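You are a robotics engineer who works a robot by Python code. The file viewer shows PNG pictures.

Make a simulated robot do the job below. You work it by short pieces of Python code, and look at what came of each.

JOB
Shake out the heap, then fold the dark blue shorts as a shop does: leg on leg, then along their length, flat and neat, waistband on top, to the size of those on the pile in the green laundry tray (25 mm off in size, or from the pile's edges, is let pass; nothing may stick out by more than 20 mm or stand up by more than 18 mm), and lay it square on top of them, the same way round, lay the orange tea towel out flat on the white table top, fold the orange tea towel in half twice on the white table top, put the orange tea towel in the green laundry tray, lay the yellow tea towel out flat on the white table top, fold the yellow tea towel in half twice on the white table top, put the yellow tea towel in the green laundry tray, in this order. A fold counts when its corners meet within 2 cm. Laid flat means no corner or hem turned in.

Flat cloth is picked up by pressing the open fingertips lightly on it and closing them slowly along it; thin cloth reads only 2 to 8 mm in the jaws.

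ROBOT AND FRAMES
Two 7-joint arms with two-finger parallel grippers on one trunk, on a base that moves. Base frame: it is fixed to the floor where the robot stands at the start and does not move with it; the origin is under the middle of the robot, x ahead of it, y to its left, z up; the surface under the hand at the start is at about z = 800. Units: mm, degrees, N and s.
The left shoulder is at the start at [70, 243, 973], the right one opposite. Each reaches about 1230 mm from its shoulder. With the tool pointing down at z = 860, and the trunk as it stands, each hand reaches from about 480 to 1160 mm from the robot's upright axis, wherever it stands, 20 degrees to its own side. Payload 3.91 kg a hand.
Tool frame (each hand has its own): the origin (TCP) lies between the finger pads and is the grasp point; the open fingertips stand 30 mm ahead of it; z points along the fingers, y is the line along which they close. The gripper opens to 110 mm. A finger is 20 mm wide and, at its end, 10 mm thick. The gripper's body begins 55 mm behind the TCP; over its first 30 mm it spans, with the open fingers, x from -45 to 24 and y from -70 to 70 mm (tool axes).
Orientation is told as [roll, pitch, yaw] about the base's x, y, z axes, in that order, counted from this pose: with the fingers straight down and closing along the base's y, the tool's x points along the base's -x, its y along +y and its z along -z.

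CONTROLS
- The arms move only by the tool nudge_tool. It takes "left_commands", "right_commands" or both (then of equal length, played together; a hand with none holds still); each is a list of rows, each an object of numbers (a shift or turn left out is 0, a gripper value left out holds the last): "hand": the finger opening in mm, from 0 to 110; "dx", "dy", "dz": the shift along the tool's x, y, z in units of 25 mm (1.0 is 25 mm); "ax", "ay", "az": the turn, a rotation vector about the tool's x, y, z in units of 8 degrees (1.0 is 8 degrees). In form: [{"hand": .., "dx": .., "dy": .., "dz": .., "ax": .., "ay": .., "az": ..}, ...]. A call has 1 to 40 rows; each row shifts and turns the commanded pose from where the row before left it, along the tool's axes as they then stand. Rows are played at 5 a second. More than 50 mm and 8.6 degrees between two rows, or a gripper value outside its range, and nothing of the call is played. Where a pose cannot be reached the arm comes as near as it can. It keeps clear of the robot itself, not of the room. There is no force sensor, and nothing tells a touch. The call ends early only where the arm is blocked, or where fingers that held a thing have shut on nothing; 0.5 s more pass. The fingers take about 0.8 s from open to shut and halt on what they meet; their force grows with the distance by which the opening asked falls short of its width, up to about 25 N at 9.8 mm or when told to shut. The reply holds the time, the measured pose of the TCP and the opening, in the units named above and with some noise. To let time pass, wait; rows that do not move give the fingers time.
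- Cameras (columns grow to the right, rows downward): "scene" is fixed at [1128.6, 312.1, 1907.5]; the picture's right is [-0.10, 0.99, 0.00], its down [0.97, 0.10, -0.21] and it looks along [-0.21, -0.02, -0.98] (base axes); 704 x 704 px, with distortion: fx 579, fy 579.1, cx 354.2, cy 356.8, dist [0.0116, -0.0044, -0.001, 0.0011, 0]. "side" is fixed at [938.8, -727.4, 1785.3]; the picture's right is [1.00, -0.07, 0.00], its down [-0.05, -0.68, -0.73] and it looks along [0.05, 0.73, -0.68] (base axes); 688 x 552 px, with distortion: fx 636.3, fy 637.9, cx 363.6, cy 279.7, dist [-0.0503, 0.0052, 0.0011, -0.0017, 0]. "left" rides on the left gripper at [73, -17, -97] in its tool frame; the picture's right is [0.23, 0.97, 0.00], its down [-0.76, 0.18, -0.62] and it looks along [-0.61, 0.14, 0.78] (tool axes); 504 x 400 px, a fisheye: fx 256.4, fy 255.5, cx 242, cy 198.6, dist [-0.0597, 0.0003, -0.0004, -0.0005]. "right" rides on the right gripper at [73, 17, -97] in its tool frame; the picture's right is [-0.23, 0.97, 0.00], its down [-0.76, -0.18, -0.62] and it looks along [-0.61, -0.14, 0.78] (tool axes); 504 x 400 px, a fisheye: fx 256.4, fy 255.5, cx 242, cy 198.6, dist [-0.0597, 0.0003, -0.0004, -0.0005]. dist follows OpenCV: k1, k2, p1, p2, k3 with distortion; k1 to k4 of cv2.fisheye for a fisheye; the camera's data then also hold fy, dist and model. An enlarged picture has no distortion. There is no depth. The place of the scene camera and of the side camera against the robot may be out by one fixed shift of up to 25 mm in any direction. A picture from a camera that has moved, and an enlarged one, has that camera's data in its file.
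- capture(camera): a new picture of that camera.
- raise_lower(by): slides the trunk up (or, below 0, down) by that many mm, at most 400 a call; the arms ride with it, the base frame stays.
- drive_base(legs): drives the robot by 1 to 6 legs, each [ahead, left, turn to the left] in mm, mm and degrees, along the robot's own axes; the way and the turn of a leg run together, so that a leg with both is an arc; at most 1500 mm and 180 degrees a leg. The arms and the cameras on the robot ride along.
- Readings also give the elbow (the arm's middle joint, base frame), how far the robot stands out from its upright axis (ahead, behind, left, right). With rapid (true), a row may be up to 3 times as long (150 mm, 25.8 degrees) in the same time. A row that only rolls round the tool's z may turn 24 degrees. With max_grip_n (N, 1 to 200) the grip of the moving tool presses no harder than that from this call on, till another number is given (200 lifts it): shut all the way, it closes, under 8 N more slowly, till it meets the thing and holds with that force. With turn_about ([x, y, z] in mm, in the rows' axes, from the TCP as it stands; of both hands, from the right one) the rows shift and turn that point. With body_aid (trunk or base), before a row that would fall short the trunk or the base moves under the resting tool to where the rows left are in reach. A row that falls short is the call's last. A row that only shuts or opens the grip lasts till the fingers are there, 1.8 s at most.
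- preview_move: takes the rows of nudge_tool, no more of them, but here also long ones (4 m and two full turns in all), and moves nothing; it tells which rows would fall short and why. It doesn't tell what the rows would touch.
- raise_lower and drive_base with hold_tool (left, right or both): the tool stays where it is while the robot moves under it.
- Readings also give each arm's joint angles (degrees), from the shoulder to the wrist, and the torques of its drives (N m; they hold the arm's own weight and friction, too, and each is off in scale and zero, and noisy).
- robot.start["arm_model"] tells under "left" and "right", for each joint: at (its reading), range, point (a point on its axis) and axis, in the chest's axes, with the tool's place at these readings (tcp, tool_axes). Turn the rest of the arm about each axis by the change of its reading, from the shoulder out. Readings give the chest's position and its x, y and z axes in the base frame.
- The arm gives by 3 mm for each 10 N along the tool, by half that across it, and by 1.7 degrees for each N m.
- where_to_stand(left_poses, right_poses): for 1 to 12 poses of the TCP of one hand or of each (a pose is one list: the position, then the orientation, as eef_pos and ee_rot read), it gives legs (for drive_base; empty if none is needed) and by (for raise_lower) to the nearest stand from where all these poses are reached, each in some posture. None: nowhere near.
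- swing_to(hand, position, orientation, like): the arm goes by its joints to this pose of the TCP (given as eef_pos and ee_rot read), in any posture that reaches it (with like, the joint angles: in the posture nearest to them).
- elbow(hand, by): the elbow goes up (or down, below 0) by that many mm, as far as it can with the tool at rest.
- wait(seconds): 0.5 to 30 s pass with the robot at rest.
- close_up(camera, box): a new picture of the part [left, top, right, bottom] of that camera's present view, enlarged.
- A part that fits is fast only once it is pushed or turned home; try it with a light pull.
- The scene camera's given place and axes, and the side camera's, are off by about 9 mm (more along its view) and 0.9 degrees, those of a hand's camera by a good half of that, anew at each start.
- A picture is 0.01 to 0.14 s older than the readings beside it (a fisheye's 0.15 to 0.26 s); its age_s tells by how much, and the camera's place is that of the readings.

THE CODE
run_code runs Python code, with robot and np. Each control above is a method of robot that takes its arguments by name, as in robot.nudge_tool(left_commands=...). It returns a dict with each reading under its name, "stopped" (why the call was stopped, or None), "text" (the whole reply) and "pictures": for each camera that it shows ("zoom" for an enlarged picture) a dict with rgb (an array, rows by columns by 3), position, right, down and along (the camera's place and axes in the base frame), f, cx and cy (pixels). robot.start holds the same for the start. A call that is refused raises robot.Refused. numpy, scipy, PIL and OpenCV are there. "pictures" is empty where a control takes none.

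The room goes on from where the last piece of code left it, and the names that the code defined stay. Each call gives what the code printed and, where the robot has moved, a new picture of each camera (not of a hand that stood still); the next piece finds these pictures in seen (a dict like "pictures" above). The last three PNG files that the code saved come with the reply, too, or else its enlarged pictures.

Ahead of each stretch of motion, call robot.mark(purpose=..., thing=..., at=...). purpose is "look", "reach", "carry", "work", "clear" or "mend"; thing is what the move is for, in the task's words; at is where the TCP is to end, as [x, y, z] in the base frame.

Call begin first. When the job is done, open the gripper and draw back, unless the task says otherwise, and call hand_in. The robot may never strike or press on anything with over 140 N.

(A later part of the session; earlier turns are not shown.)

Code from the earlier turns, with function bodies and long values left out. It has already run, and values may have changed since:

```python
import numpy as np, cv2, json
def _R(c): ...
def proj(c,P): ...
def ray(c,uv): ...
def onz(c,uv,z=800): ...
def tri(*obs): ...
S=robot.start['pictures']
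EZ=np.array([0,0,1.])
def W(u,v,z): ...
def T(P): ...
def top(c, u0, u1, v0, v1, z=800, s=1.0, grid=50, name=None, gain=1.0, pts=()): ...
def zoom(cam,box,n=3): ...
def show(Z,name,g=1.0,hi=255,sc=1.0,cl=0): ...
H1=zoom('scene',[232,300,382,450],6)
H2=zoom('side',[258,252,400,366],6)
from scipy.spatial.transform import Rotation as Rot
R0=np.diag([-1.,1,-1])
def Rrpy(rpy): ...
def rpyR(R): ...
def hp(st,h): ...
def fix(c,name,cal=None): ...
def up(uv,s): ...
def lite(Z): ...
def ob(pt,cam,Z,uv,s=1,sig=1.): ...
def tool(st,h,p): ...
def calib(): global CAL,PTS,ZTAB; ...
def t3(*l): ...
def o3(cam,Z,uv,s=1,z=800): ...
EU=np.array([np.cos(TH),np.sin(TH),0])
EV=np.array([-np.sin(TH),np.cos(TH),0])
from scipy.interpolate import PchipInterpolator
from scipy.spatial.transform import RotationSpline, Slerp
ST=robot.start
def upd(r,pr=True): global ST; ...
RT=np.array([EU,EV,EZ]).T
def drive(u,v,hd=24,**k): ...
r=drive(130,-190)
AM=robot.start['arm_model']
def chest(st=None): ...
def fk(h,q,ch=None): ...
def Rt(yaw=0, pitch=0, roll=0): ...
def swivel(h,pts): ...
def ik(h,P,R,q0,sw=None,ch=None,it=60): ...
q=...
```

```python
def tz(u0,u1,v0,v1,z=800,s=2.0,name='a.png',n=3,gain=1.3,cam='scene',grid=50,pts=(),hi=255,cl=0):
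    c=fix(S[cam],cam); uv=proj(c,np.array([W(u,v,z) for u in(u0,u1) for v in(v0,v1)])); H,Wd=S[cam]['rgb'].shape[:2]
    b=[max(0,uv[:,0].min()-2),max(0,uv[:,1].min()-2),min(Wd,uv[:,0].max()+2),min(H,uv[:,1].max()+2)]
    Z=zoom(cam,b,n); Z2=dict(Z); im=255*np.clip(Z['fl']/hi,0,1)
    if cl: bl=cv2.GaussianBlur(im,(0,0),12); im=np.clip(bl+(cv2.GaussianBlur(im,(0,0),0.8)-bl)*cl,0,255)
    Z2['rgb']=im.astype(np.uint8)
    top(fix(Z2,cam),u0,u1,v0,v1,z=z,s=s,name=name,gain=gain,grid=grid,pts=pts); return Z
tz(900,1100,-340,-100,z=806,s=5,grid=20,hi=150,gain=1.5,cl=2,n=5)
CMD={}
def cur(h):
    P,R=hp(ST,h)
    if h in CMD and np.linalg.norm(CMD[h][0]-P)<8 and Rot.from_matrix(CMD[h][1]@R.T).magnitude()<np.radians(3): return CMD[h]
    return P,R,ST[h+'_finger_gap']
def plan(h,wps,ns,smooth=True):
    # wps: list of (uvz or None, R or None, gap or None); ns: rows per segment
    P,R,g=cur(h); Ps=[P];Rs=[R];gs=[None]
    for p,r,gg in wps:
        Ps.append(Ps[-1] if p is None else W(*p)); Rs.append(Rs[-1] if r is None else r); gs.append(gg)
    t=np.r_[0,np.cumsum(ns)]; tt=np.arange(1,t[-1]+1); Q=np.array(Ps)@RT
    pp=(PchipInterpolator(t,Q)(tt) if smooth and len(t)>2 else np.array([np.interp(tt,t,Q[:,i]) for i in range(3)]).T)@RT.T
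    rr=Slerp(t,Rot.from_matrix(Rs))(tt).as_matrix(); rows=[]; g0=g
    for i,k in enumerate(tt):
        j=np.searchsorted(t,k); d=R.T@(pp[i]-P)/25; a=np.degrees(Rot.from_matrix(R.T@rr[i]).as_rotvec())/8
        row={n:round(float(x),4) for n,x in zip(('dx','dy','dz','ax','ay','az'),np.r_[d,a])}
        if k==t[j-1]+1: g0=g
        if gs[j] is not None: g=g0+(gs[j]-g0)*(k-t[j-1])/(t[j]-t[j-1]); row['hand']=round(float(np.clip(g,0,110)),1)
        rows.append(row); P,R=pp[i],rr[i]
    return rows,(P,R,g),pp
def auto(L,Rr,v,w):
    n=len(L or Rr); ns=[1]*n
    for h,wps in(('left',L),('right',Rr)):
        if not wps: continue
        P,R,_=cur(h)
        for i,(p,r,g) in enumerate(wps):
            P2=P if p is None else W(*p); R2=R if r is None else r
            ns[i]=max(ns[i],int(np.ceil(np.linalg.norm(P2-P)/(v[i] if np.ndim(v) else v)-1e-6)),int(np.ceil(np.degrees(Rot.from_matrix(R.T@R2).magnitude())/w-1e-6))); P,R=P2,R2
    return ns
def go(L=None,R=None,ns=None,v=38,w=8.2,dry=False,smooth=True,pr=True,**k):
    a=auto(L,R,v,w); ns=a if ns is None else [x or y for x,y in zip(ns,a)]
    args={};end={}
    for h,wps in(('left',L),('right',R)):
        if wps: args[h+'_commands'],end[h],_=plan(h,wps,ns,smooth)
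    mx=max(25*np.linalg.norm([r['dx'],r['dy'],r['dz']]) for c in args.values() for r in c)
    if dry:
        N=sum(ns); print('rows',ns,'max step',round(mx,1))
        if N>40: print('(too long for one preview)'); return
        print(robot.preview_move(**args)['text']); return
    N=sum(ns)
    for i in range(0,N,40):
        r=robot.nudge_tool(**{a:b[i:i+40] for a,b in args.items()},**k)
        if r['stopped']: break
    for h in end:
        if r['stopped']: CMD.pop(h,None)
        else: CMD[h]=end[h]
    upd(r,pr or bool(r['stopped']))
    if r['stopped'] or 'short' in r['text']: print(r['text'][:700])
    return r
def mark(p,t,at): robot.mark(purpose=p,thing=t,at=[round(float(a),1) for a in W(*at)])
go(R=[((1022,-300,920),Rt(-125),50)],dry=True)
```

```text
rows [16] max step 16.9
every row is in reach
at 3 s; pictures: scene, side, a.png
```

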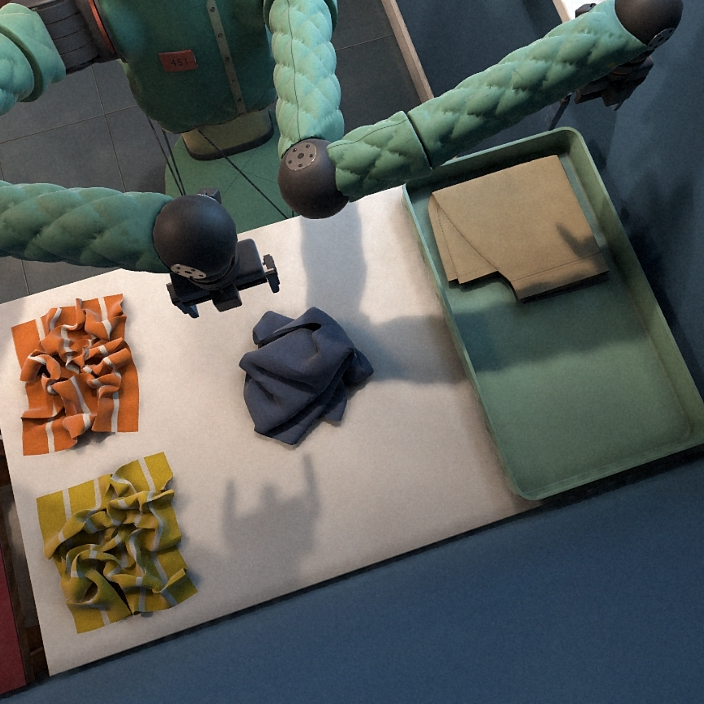

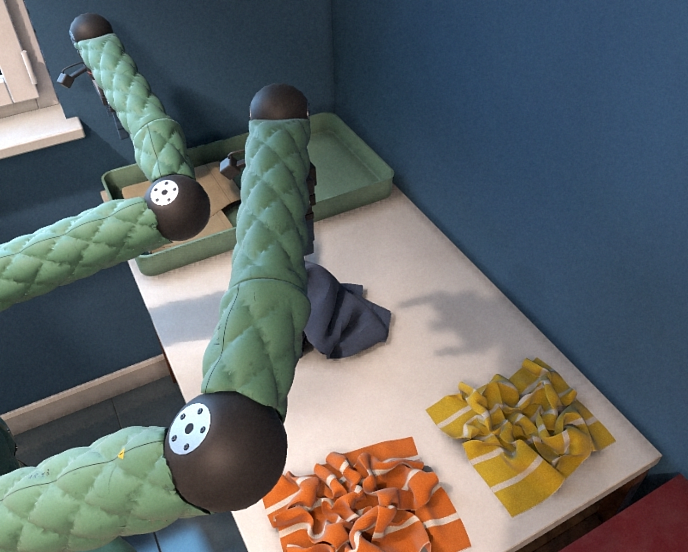

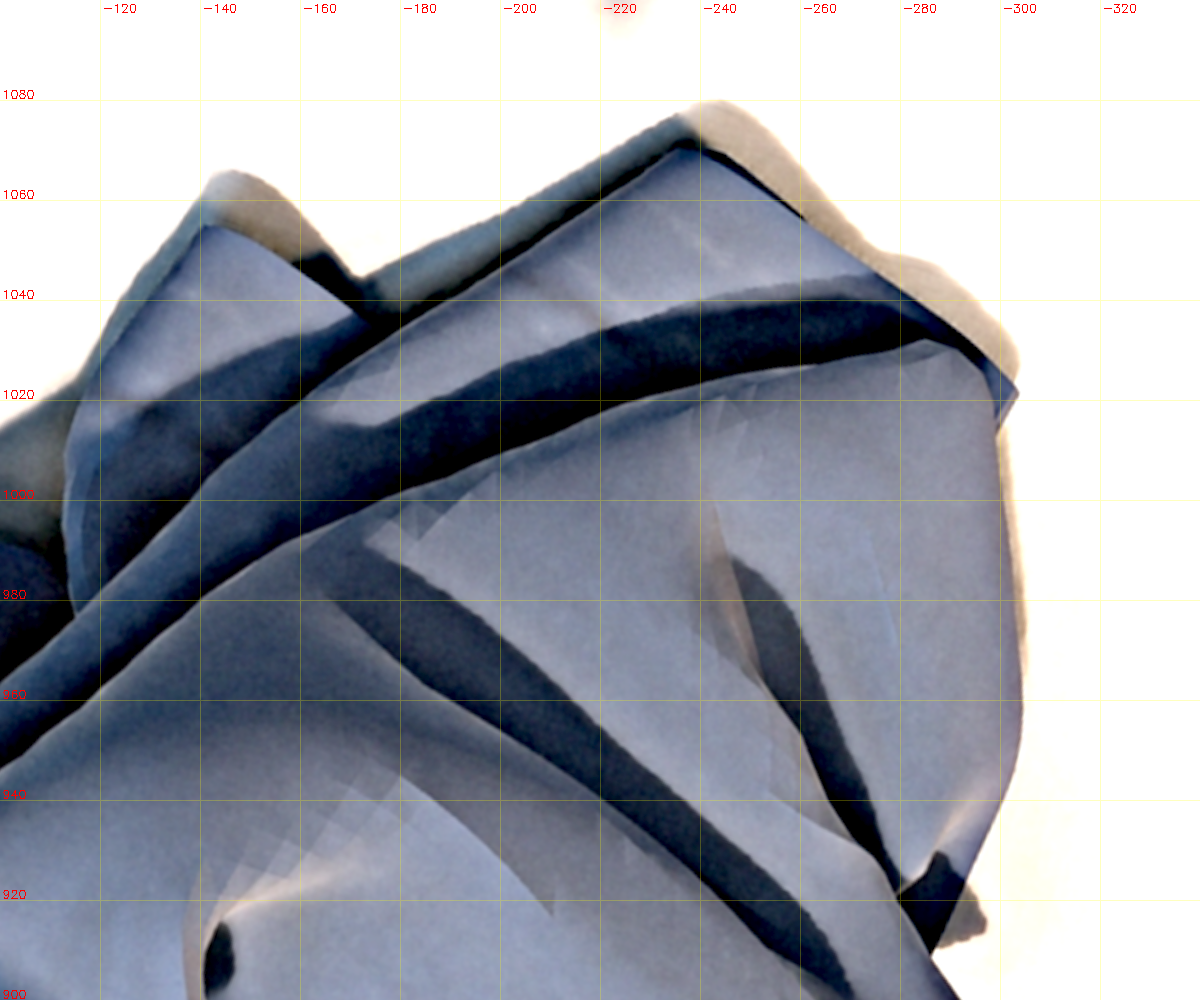

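```python
mark('reach','dark blue shorts',(1050,-278,900))
r=go(R=[((1050,-278,900),Rt(-125),50)])
def hz(cam,pts,name='a.png',pad=15,n=3,g=1.4,hi=200,sc=2,cl=0):
    c=fix(robot.capture(camera=cam)['pictures'][cam],cam); uv=proj(c,np.array([W(*p) for p in pts])); H,Wd=c['rgb'].shape[:2]
    Z=zoom(cam,[max(0,uv[:,0].min()-pad),max(0,uv[:,1].min()-pad),min(Wd,uv[:,0].max()+pad),min(H,uv[:,1].max()+pad)],n); show(Z,name,g=g,hi=hi,sc=sc,cl=cl); return Z
ZH=hz('right',[(1021,-303,804),(1071,-236,806),(1056,-140,808),(980,-280,810)],cl=1.8)
```

```text
left [ 705.2  409.8 1054.6] rpy(table) [-0.   0.4  0.6] gap 109.9 q [103 -18  72 108  71 106  85] elb [ 709.  -68. 1104.]
right [1048.9 -277.6  901.3] rpy(table) [ 2.000e-01 -1.000e-01 -1.249e+02] gap 49.6 q [ 118   22 -122   78  -61   77  -10] elb [ 667. -602. 1192.]
base [ 130. -188.] 24.4 chest z 971.7 t 7.1
at 7 s; pictures: scene, right, side, a.png
```

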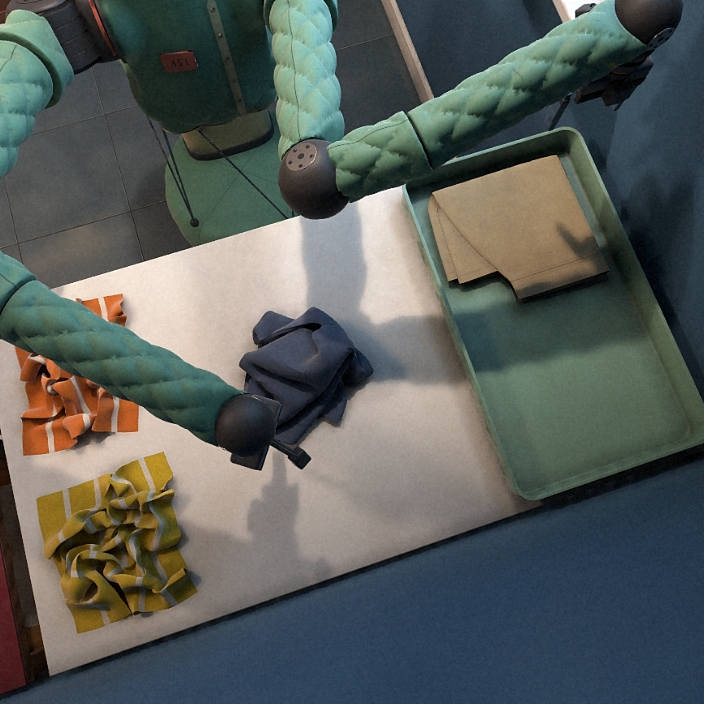

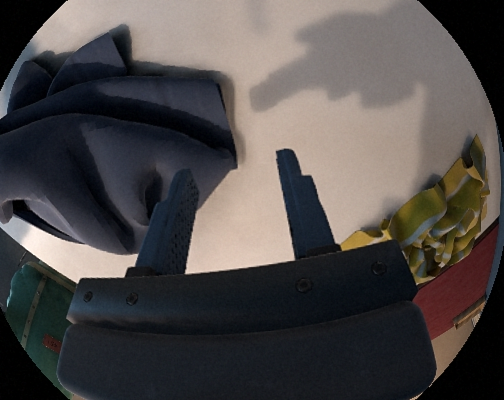

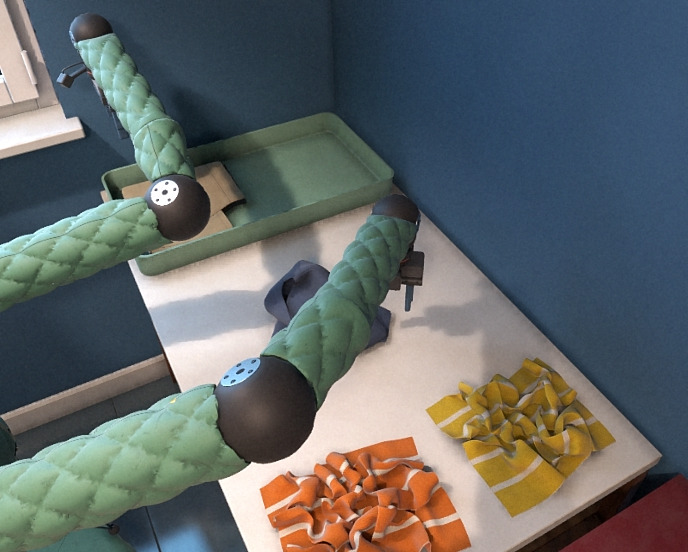

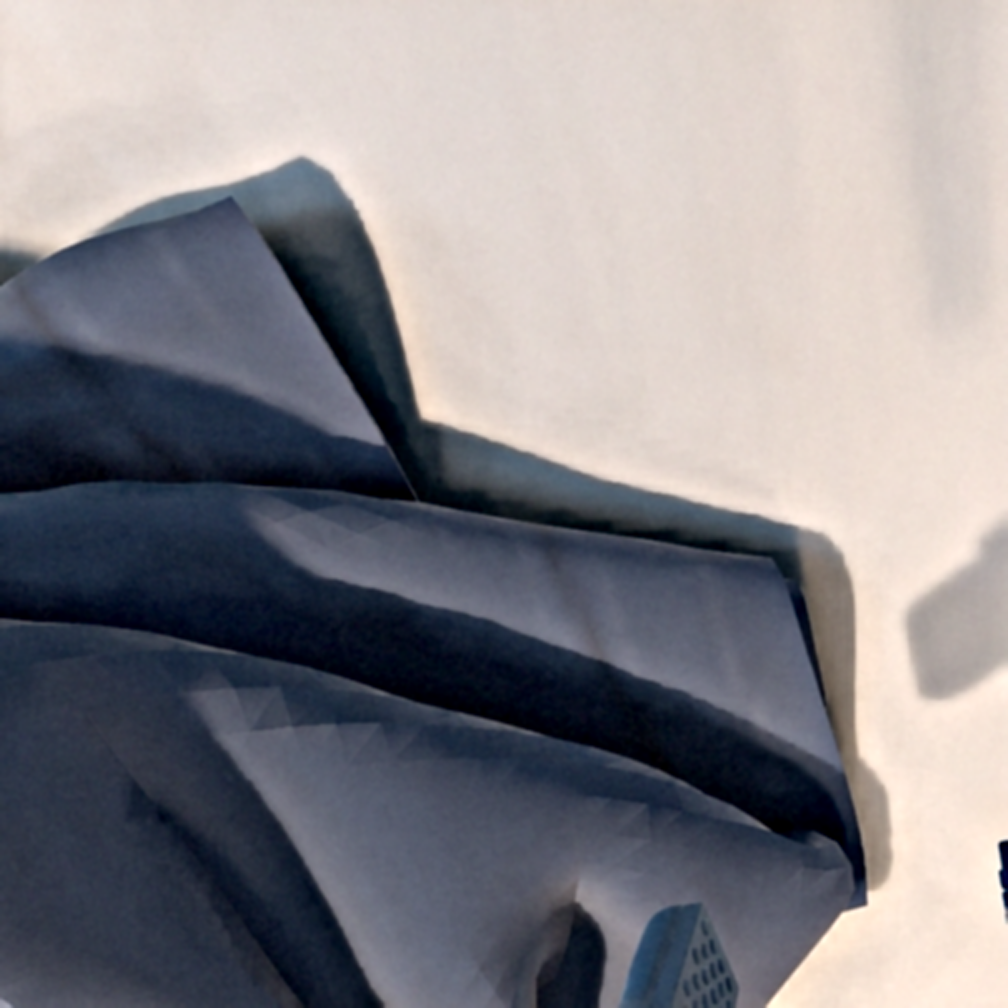

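```python
ZY2=hz('right',[T(PTS[n]) for n in('yNL','yNR','yFL','yFR')],name='b.png',g=1.6,hi=200)
for n in('yNL','yNR','yFL','yFR'): print(n,proj(fix(ZY2,'right'),PTS[n])*2)
for p in [(1021,-303,804),(1071,-236,807),(1056,-140,809)]: print(proj(fix(ZH,'right'),W(*p))*2)
ZF=zoom('right',[150,130,340,270],2); show(ZF,'c.png',g=2,hi=200,sc=2)
for p in [(10,-24.8,30),(10,24.8,30),(-10,-24.8,30),(10,34.8,30)]: print(proj(fix(ZF,'right'),tool(ST,'right',p))*2)
```

```text
yNL [591.0633686  555.01987027]
yNR [678.86138801 612.94069104]
yFL [866.90550938 401.47296821]
yFR [885.2237473  529.38016833]
[865.83724212 896.13567235]
[779.42462848 552.42774496]
[243.78587609 186.7460121 ]
[230.08574535 334.49838364]
[642.69438776 249.78601385]
[284.66025787 464.36963722]
[730.9870346  231.65871699]
at 7 s; pictures: b.png, c.png
```

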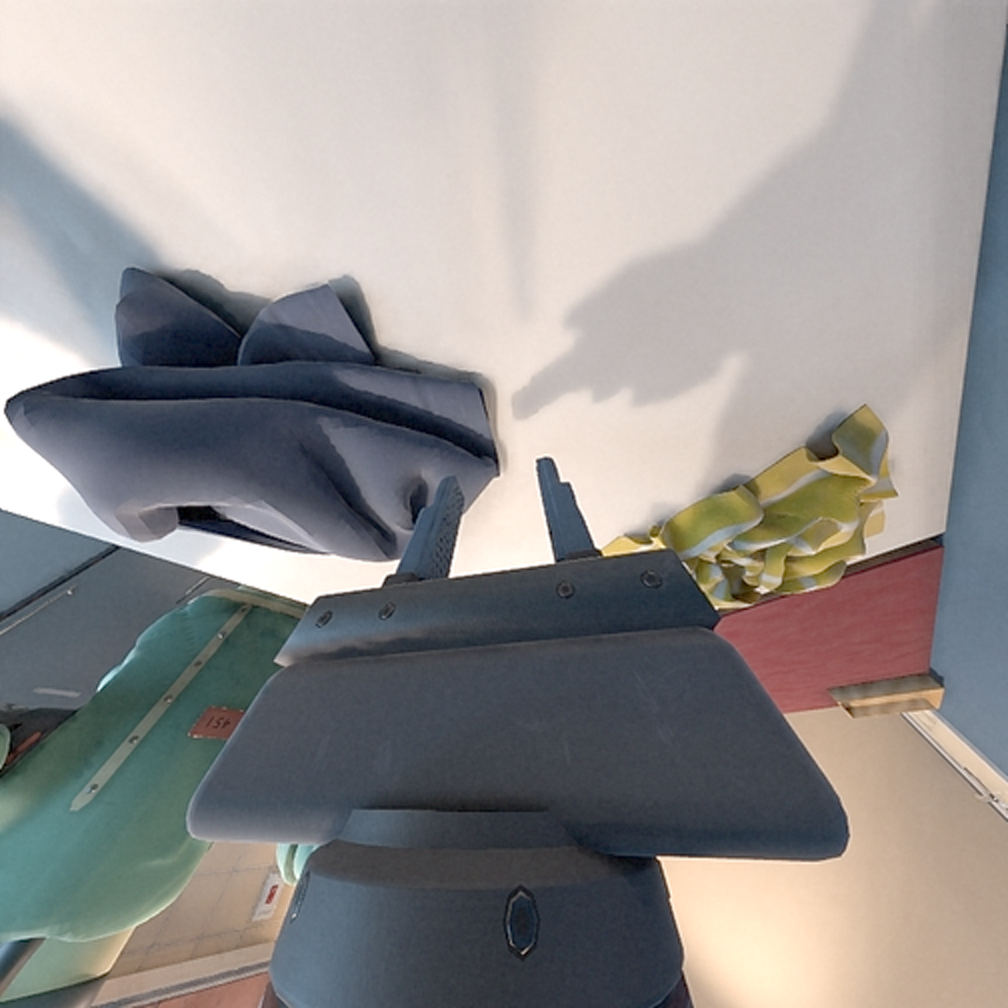

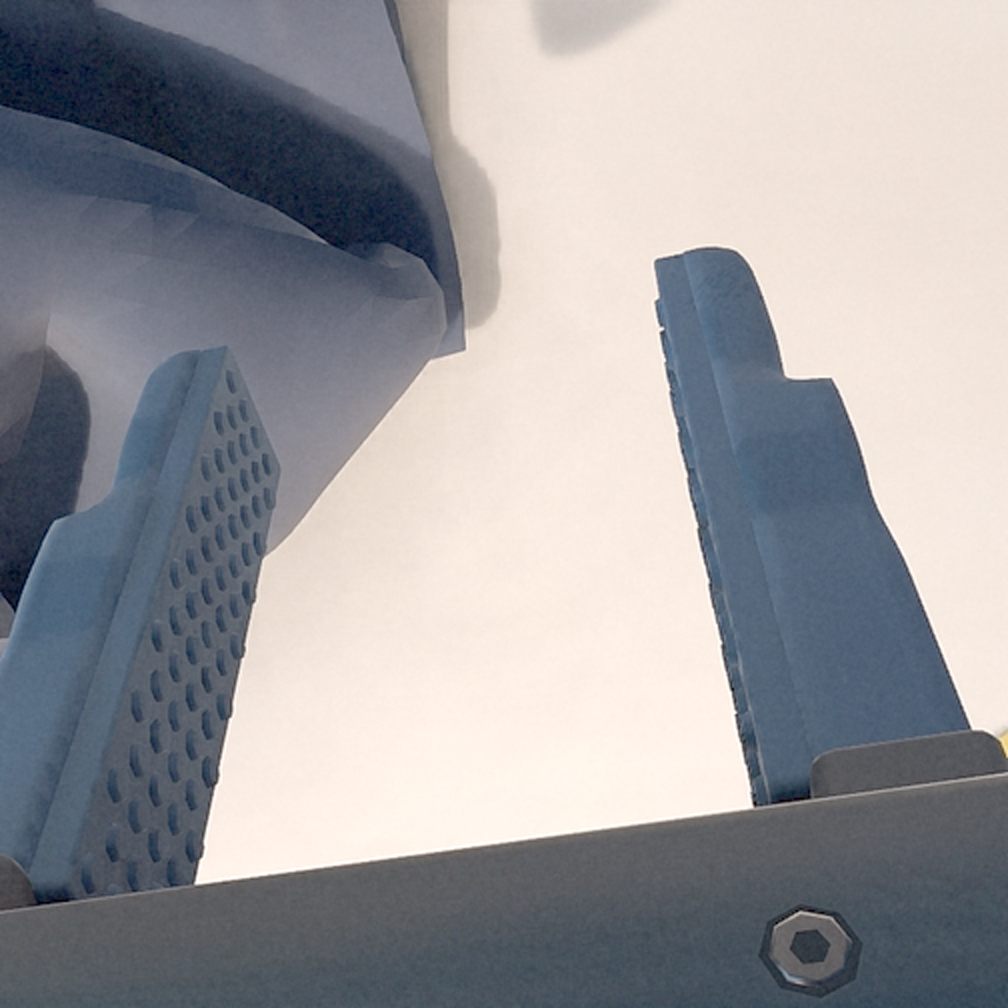

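```python
for n,a,b,c in [('A',(478,1083),(1152,513),(773,558)),('B',(163,980),(1113,781),(866,905)),('C',(820,905),(910,288),(232,197))]:
    ob(n,'scene',H1,a,1.6,2.5);ob(n,'side',H2,b,1.8,2.5);ob(n,'right',ZH,c,2,2)
ob('yFL','right',ZY2,(865,404),2,.7)
calib()
```

```text
scene [ 4.1 14.   4.1] [ 0.58  0.09 -0.07]
side [ 5.2 29.4 -2.3] [-0.44  0.11 -0.81]
left [-2.2  1.4 -6.9] [-0.08  0.29 -0.21]
right [ 4.4 -6.3 -4.1] [ 0.3  -0.03  0.15]
shift [ 4.2 18.   0.8] z flat cloth 801.1 +- 1.6 cost 16.3
[0.1 0.1 0.1 0.1 0.  0.8 0.  0.1 0.2 0.3 0.  0.1 0.  0.  0.1 0.3 0.2 0.1
 0.  0.  0.  2.  0.1 0.1 2.6 0.  0.4 0.1 0.  0.  0.  0.3 0.9 0.2 0.2 0.2
 0.  1.3 0.1 0.  0.8 0.5 0.3 0.1 0.2 0.  0.1 0.  0.  0.  0.  0.  0.4 0.
 0. ]
A [1070.2 -235.5  808.3]
B [1020.3 -303.7  805.9]
C [1054.7 -140.1  811.1]
crotch [ 883.8 -121.7  884.5]
oFL [ 953.  -513.3  800.8]
oFR [ 929.9 -727.6  800.7]
oNL [ 676.6 -477.5  801.6]
oNR [ 676.8 -701.1  800.9]
pFR [673.9 177.2 829.7]
pH1 [871.6 165.  824.2]
pWL [939.6 455.  829.9]
pWR [938.6 264.4 826.8]
yFL [1266.1 -479.4  801.2]
yFR [1267.1 -697.4  801.1]
yNL [1004.8 -476.6  800.9]
yNR [1014.9 -720.7  801.7]
at 7 s; pictures: none, as the robot has not moved
```

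```python
mark('reach','dark blue shorts',(1055,-242,830))
r=go(R=[((1055,-242,850),None,44),((1055,-242,830),None,44),(None,None,44)],ns=[3,3,1])
print(r['right_joint torques'])
r=go(R=[(None,None,0),(None,None,0)],ns=[7,2])
print(r['right_joint torques'])
ZH=zoom('right',[140,90,340,270],2); show(ZH,'a.png',g=1.8,hi=200,sc=1.6)
```

```text
left [ 704.8  410.2 1054.5] rpy(table) [-0.   0.4  0.6] gap 109.9 q [103 -18  72 108  71 106  85] elb [ 709.  -68. 1104.]
right [1054.5 -241.6  836.6] rpy(table) [-3.00e-01 -1.00e-01 -1.25e+02] gap 43.7 q [ 113   19 -122   76  -62   73   -8] elb [ 690. -572. 1160.]
base [ 130. -188.] 24.4 chest z 972.0 t 8.7
[51.54, 1.65, 9.75, -5.08, -0.24, 0.24, 0.07]
left [ 705.1  410.3 1054.4] rpy(table) [-0.   0.4  0.6] gap 109.9 q [103 -18  72 108  71 106  85] elb [ 709.  -68. 1104.]
right [1053.4 -241.1  835.9] rpy(table) [  -0.5    0.  -125. ] gap 11.1 q [ 113   19 -122   76  -62   73   -8] elb [ 690. -573. 1159.]
base [ 130. -188.] 24.4 chest z 971.8 t 11.9
[53.01, 3.19, 8.95, -7.15, -0.99, -0.01, 0.16]
at 12 s; pictures: scene, right, side, a.png
```

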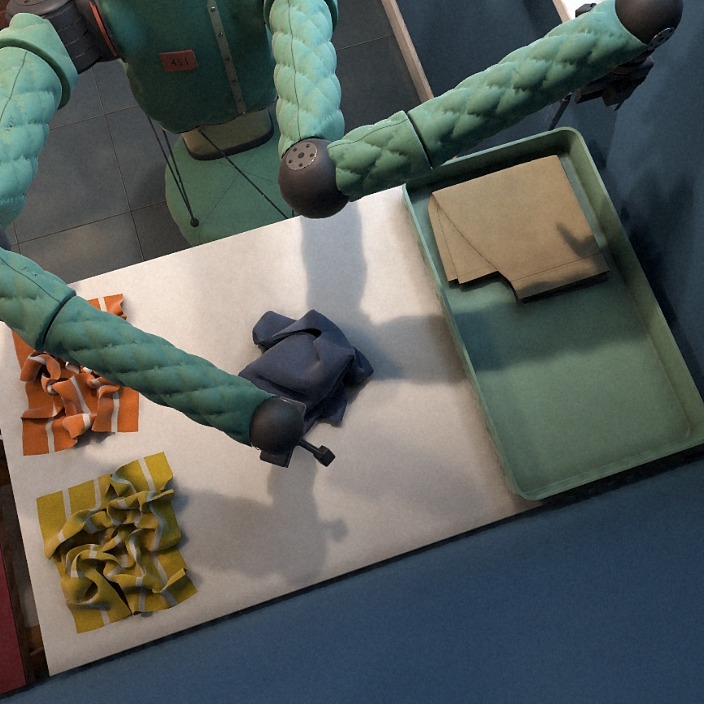

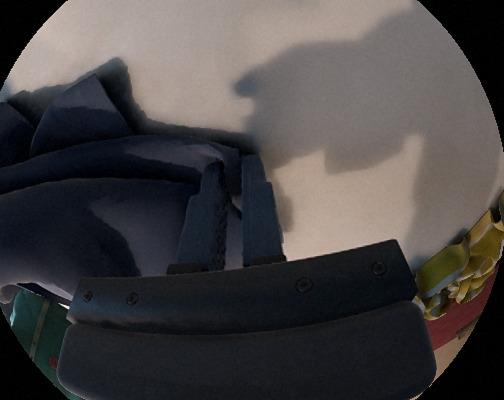

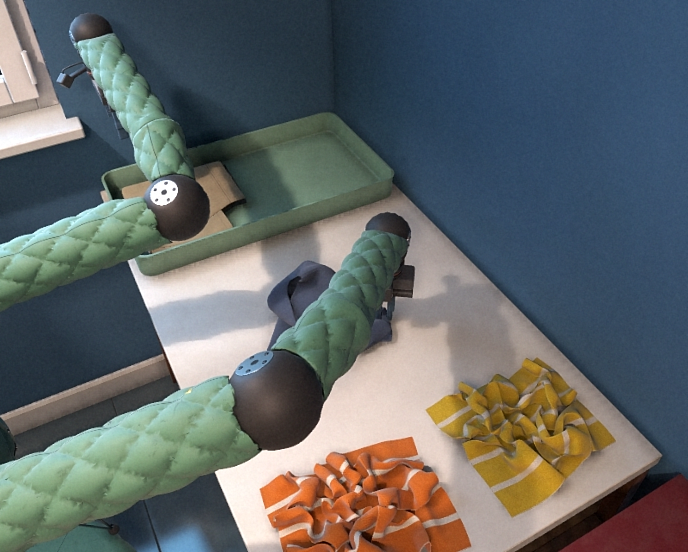

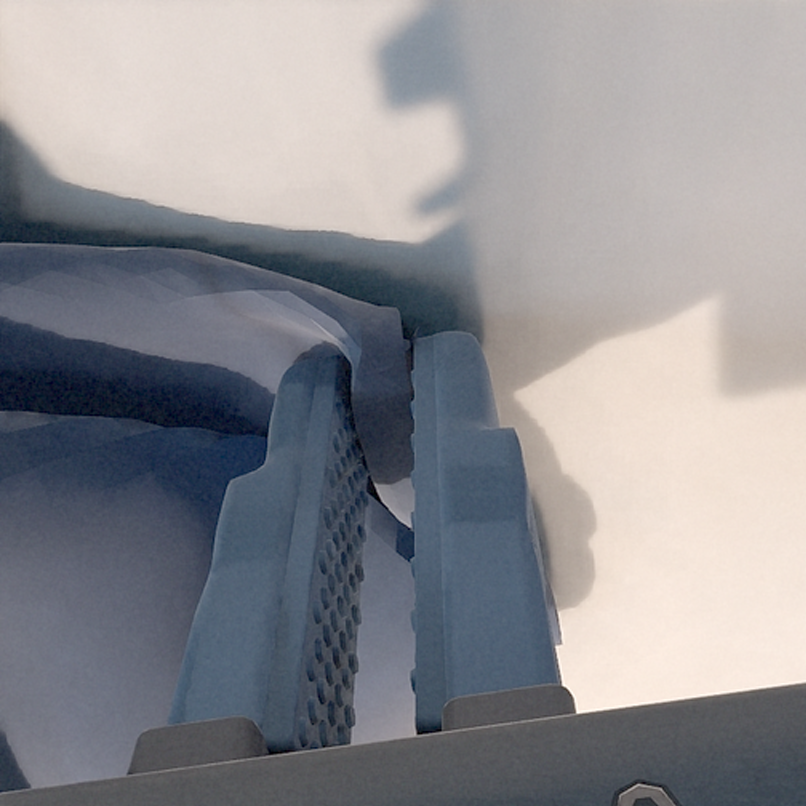

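```python
mark('work','dark blue shorts',(980,-230,1480))
r=go(R=[((1045,-240,900),None,None),((980,-230,1230),Rt(-100),None)],ns=[4,9])
if not r['stopped'] and r['right_finger_gap']>2:
    r=upd(robot.raise_lower(by=250)); CMD.clear()
```

```text
left [ 705.3  410.2 1054.4] rpy(table) [-0.   0.4  0.6] gap 109.9 q [103 -18  72 108  71 106  85] elb [ 709.  -68. 1104.]
right [ 977.1 -230.1 1232.8] rpy(table) [   0.2    0.  -100.3] gap 10.7 q [ 132   18 -110   67  -52  101  -34] elb [ 603. -559. 1313.]
base [ 130. -188.] 24.4 chest z 971.5 t 15.6
left [ 706.4  410.2 1303.7] rpy(table) [0.  0.4 0.5] gap 109.9 q [103 -18  72 109  71 106  84] elb [ 709.  -68. 1354.]
right [ 978.8 -229.5 1481.3] rpy(table) [ 1.000e-01  0.000e+00 -1.003e+02] gap 10.7 q [ 132   18 -110   67  -52  100  -34] elb [ 603. -561. 1564.]
base [ 130. -188.] 24.4 chest z 1222.7 t 19.4
at 19 s; pictures: scene, right, left, side
```

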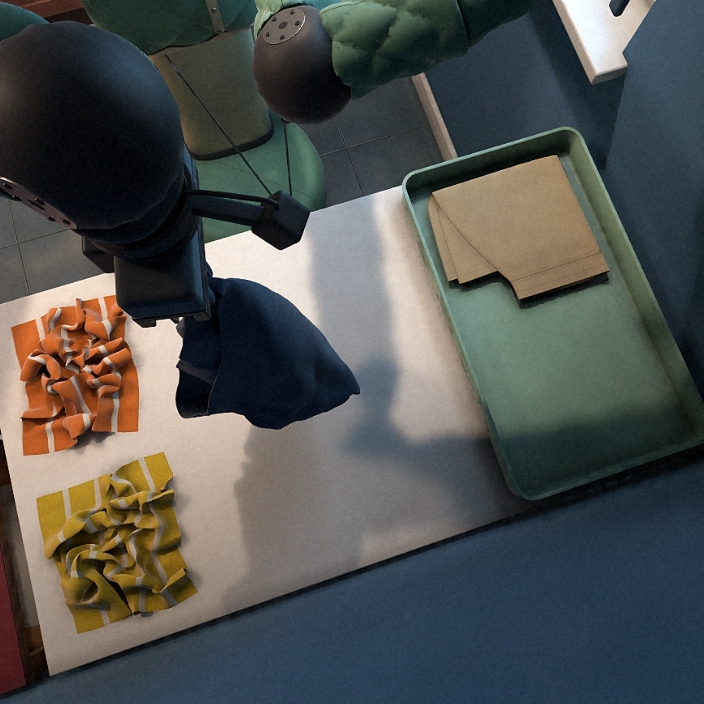

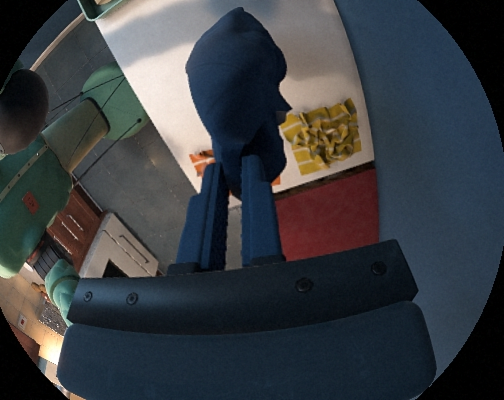

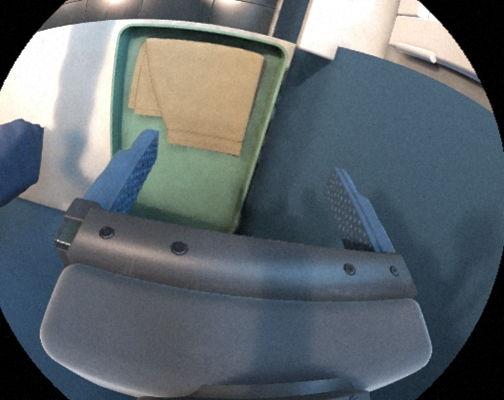

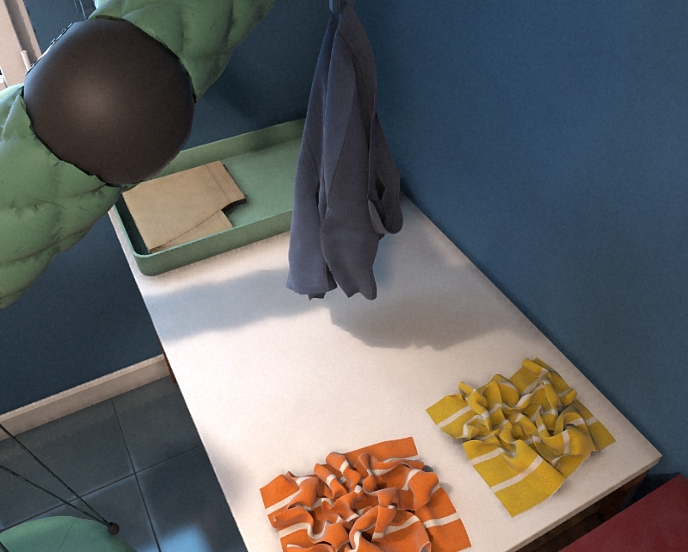

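```python
Z1=zoom('side',[200,0,500,320],4); show(Z1,'a.png',g=1.5,hi=170,sc=2,cl=2)
Z2=zoom('scene',[160,250,370,460],5); show(Z2,'b.png',g=1.9,hi=120,sc=1.5,cl=1.8)
Z3=zoom('right',[150,0,340,210],4); show(Z3,'c.png',g=1.8,hi=130,sc=2,cl=1.8)
```

```text
at 21 s; pictures: a.png, b.png, c.png
```

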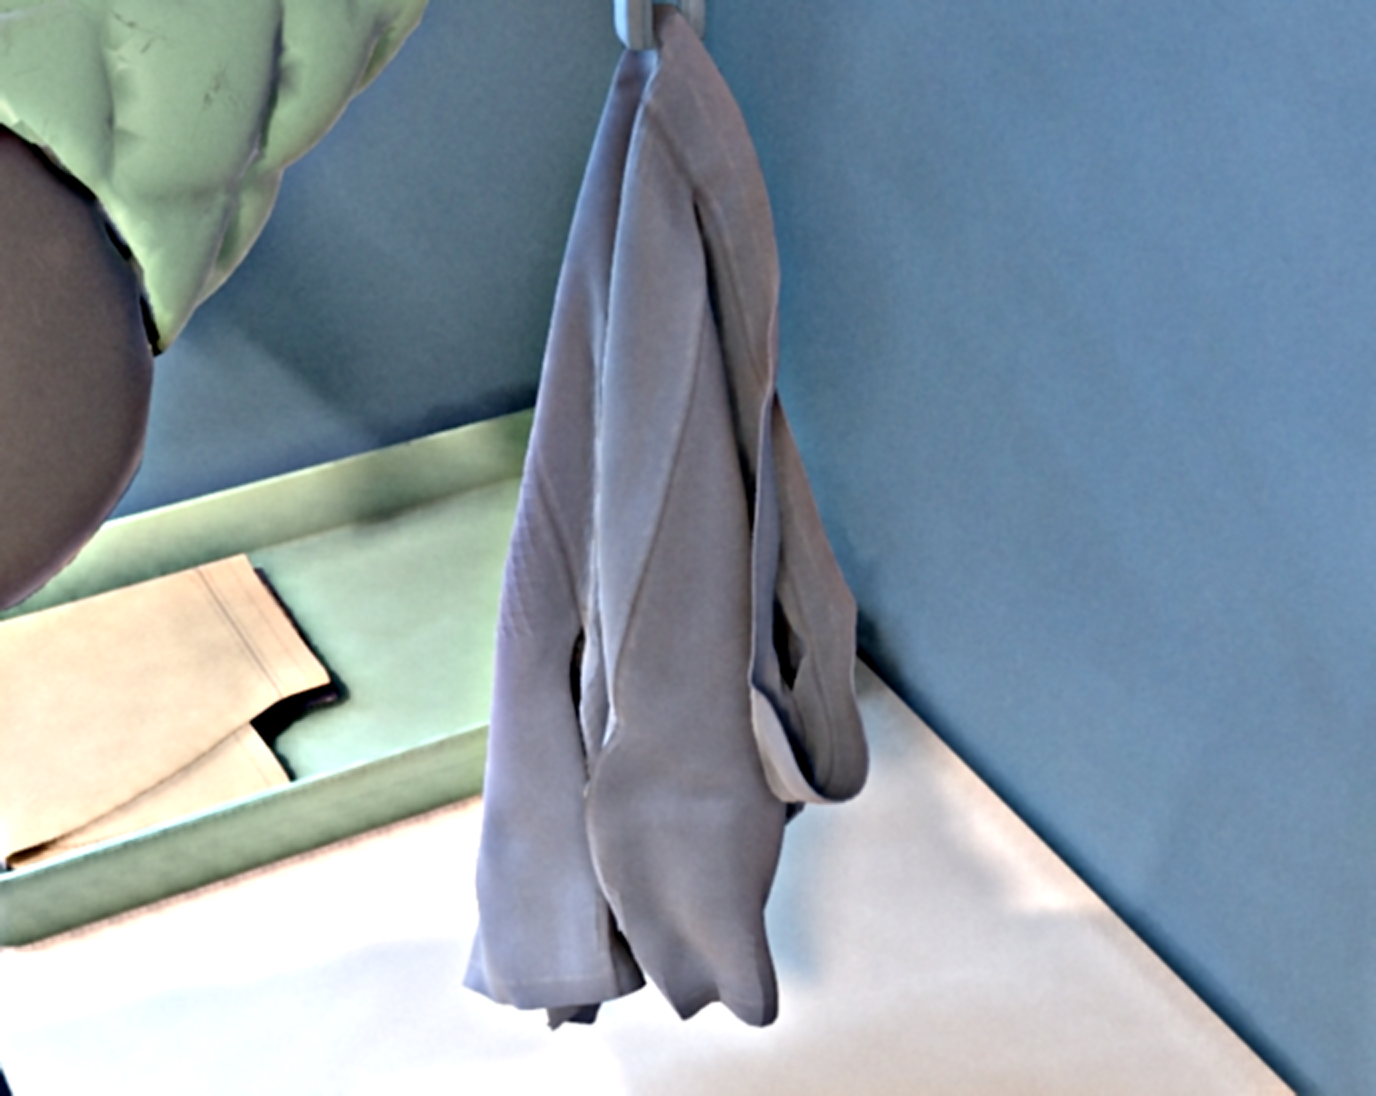

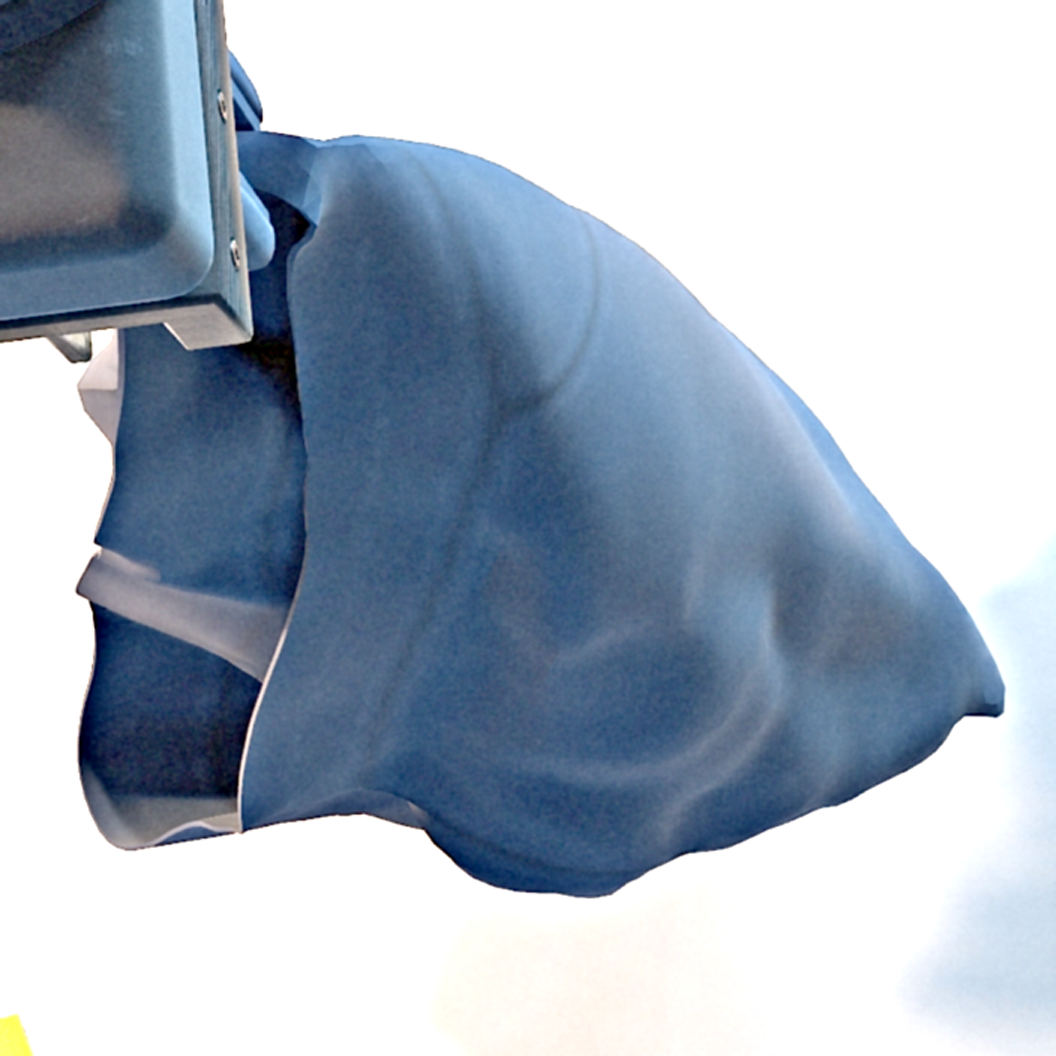

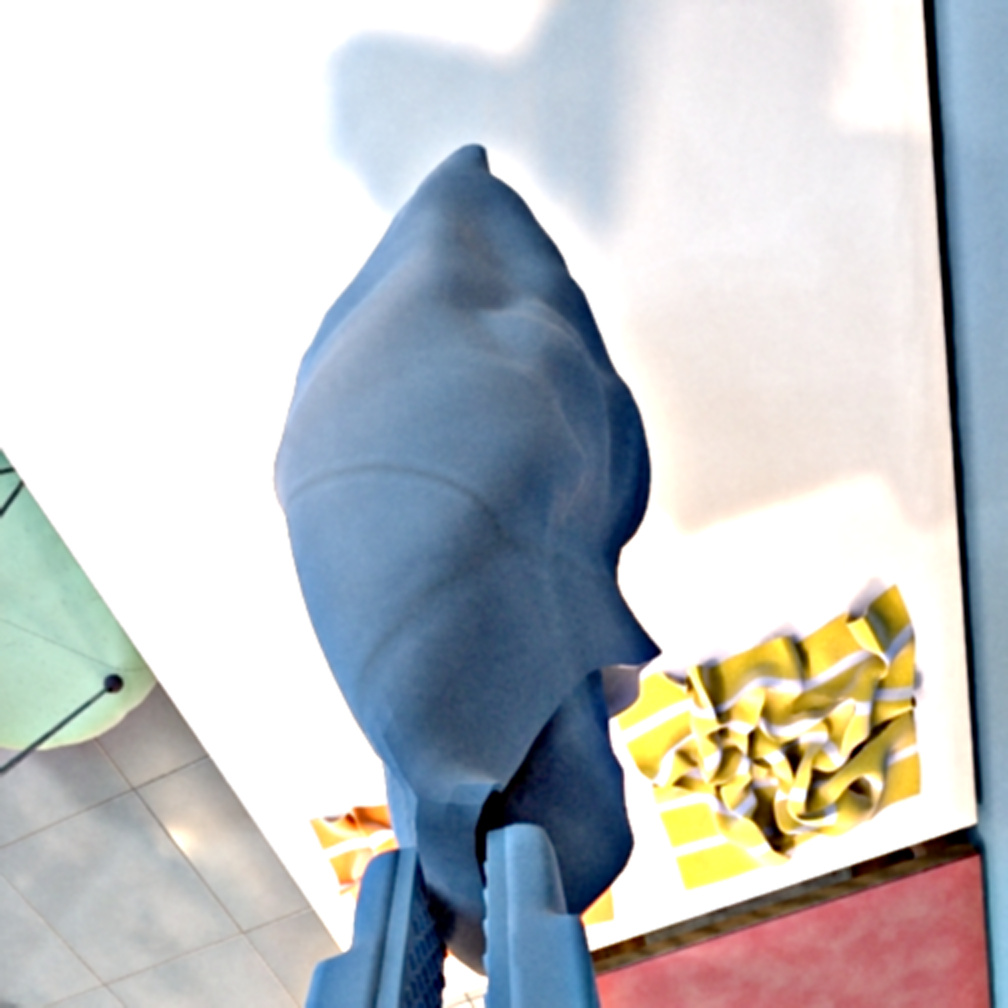

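```python
print('junction',t3(('scene',Z2,(490,428),1.5),('right',Z3,(505,535),2)))
print('point',t3(('scene',Z2,(240,830),1.5),('right',Z3,(660,655),2),('side',Z1,(857,605),2)))
print('low',t3(('scene',Z2,(110,845),1.5),('side',Z1,(850,798),2)))
print('p2',t3(('scene',Z2,(78,593),1.5),('side',Z1,(752,685),2)))
print('tip',t3(('scene',Z2,(1002,700),1.5),('right',Z3,(475,145),2)))
print('seam far end',t3(('scene',Z2,(590,225),1.5),('right',Z3,(290,497),2)))
Z4=zoom('side',[300,0,420,120],8); show(Z4,'a.png',g=1.5,hi=150,sc=1.6,cl=3)
Z5=zoom('side',[290,110,410,240],8); show(Z5,'b.png',g=1.5,hi=150,sc=1.6,cl=3)
Z6=zoom('left',[0,100,110,230],5); show(Z6,'c.png',g=1.6,hi=170,sc=2,cl=2)
```

```text
junction (array([ 999., -204., 1335.]), [1.3, 1.3])
point (array([1037., -301., 1201.]), [0.6, 0.5, 0.2])
low (array([1013., -348., 1126.]), [4.3, 4.3])
p2 (array([ 967., -325., 1196.]), [0.1, 0.1])
tip (array([1034., -100.,  986.]), [0.6, 0.6])
seam far end (array([ 931., -177., 1247.]), [2.2, 2.2])
at 21 s; pictures: a.png, b.png, c.png
```

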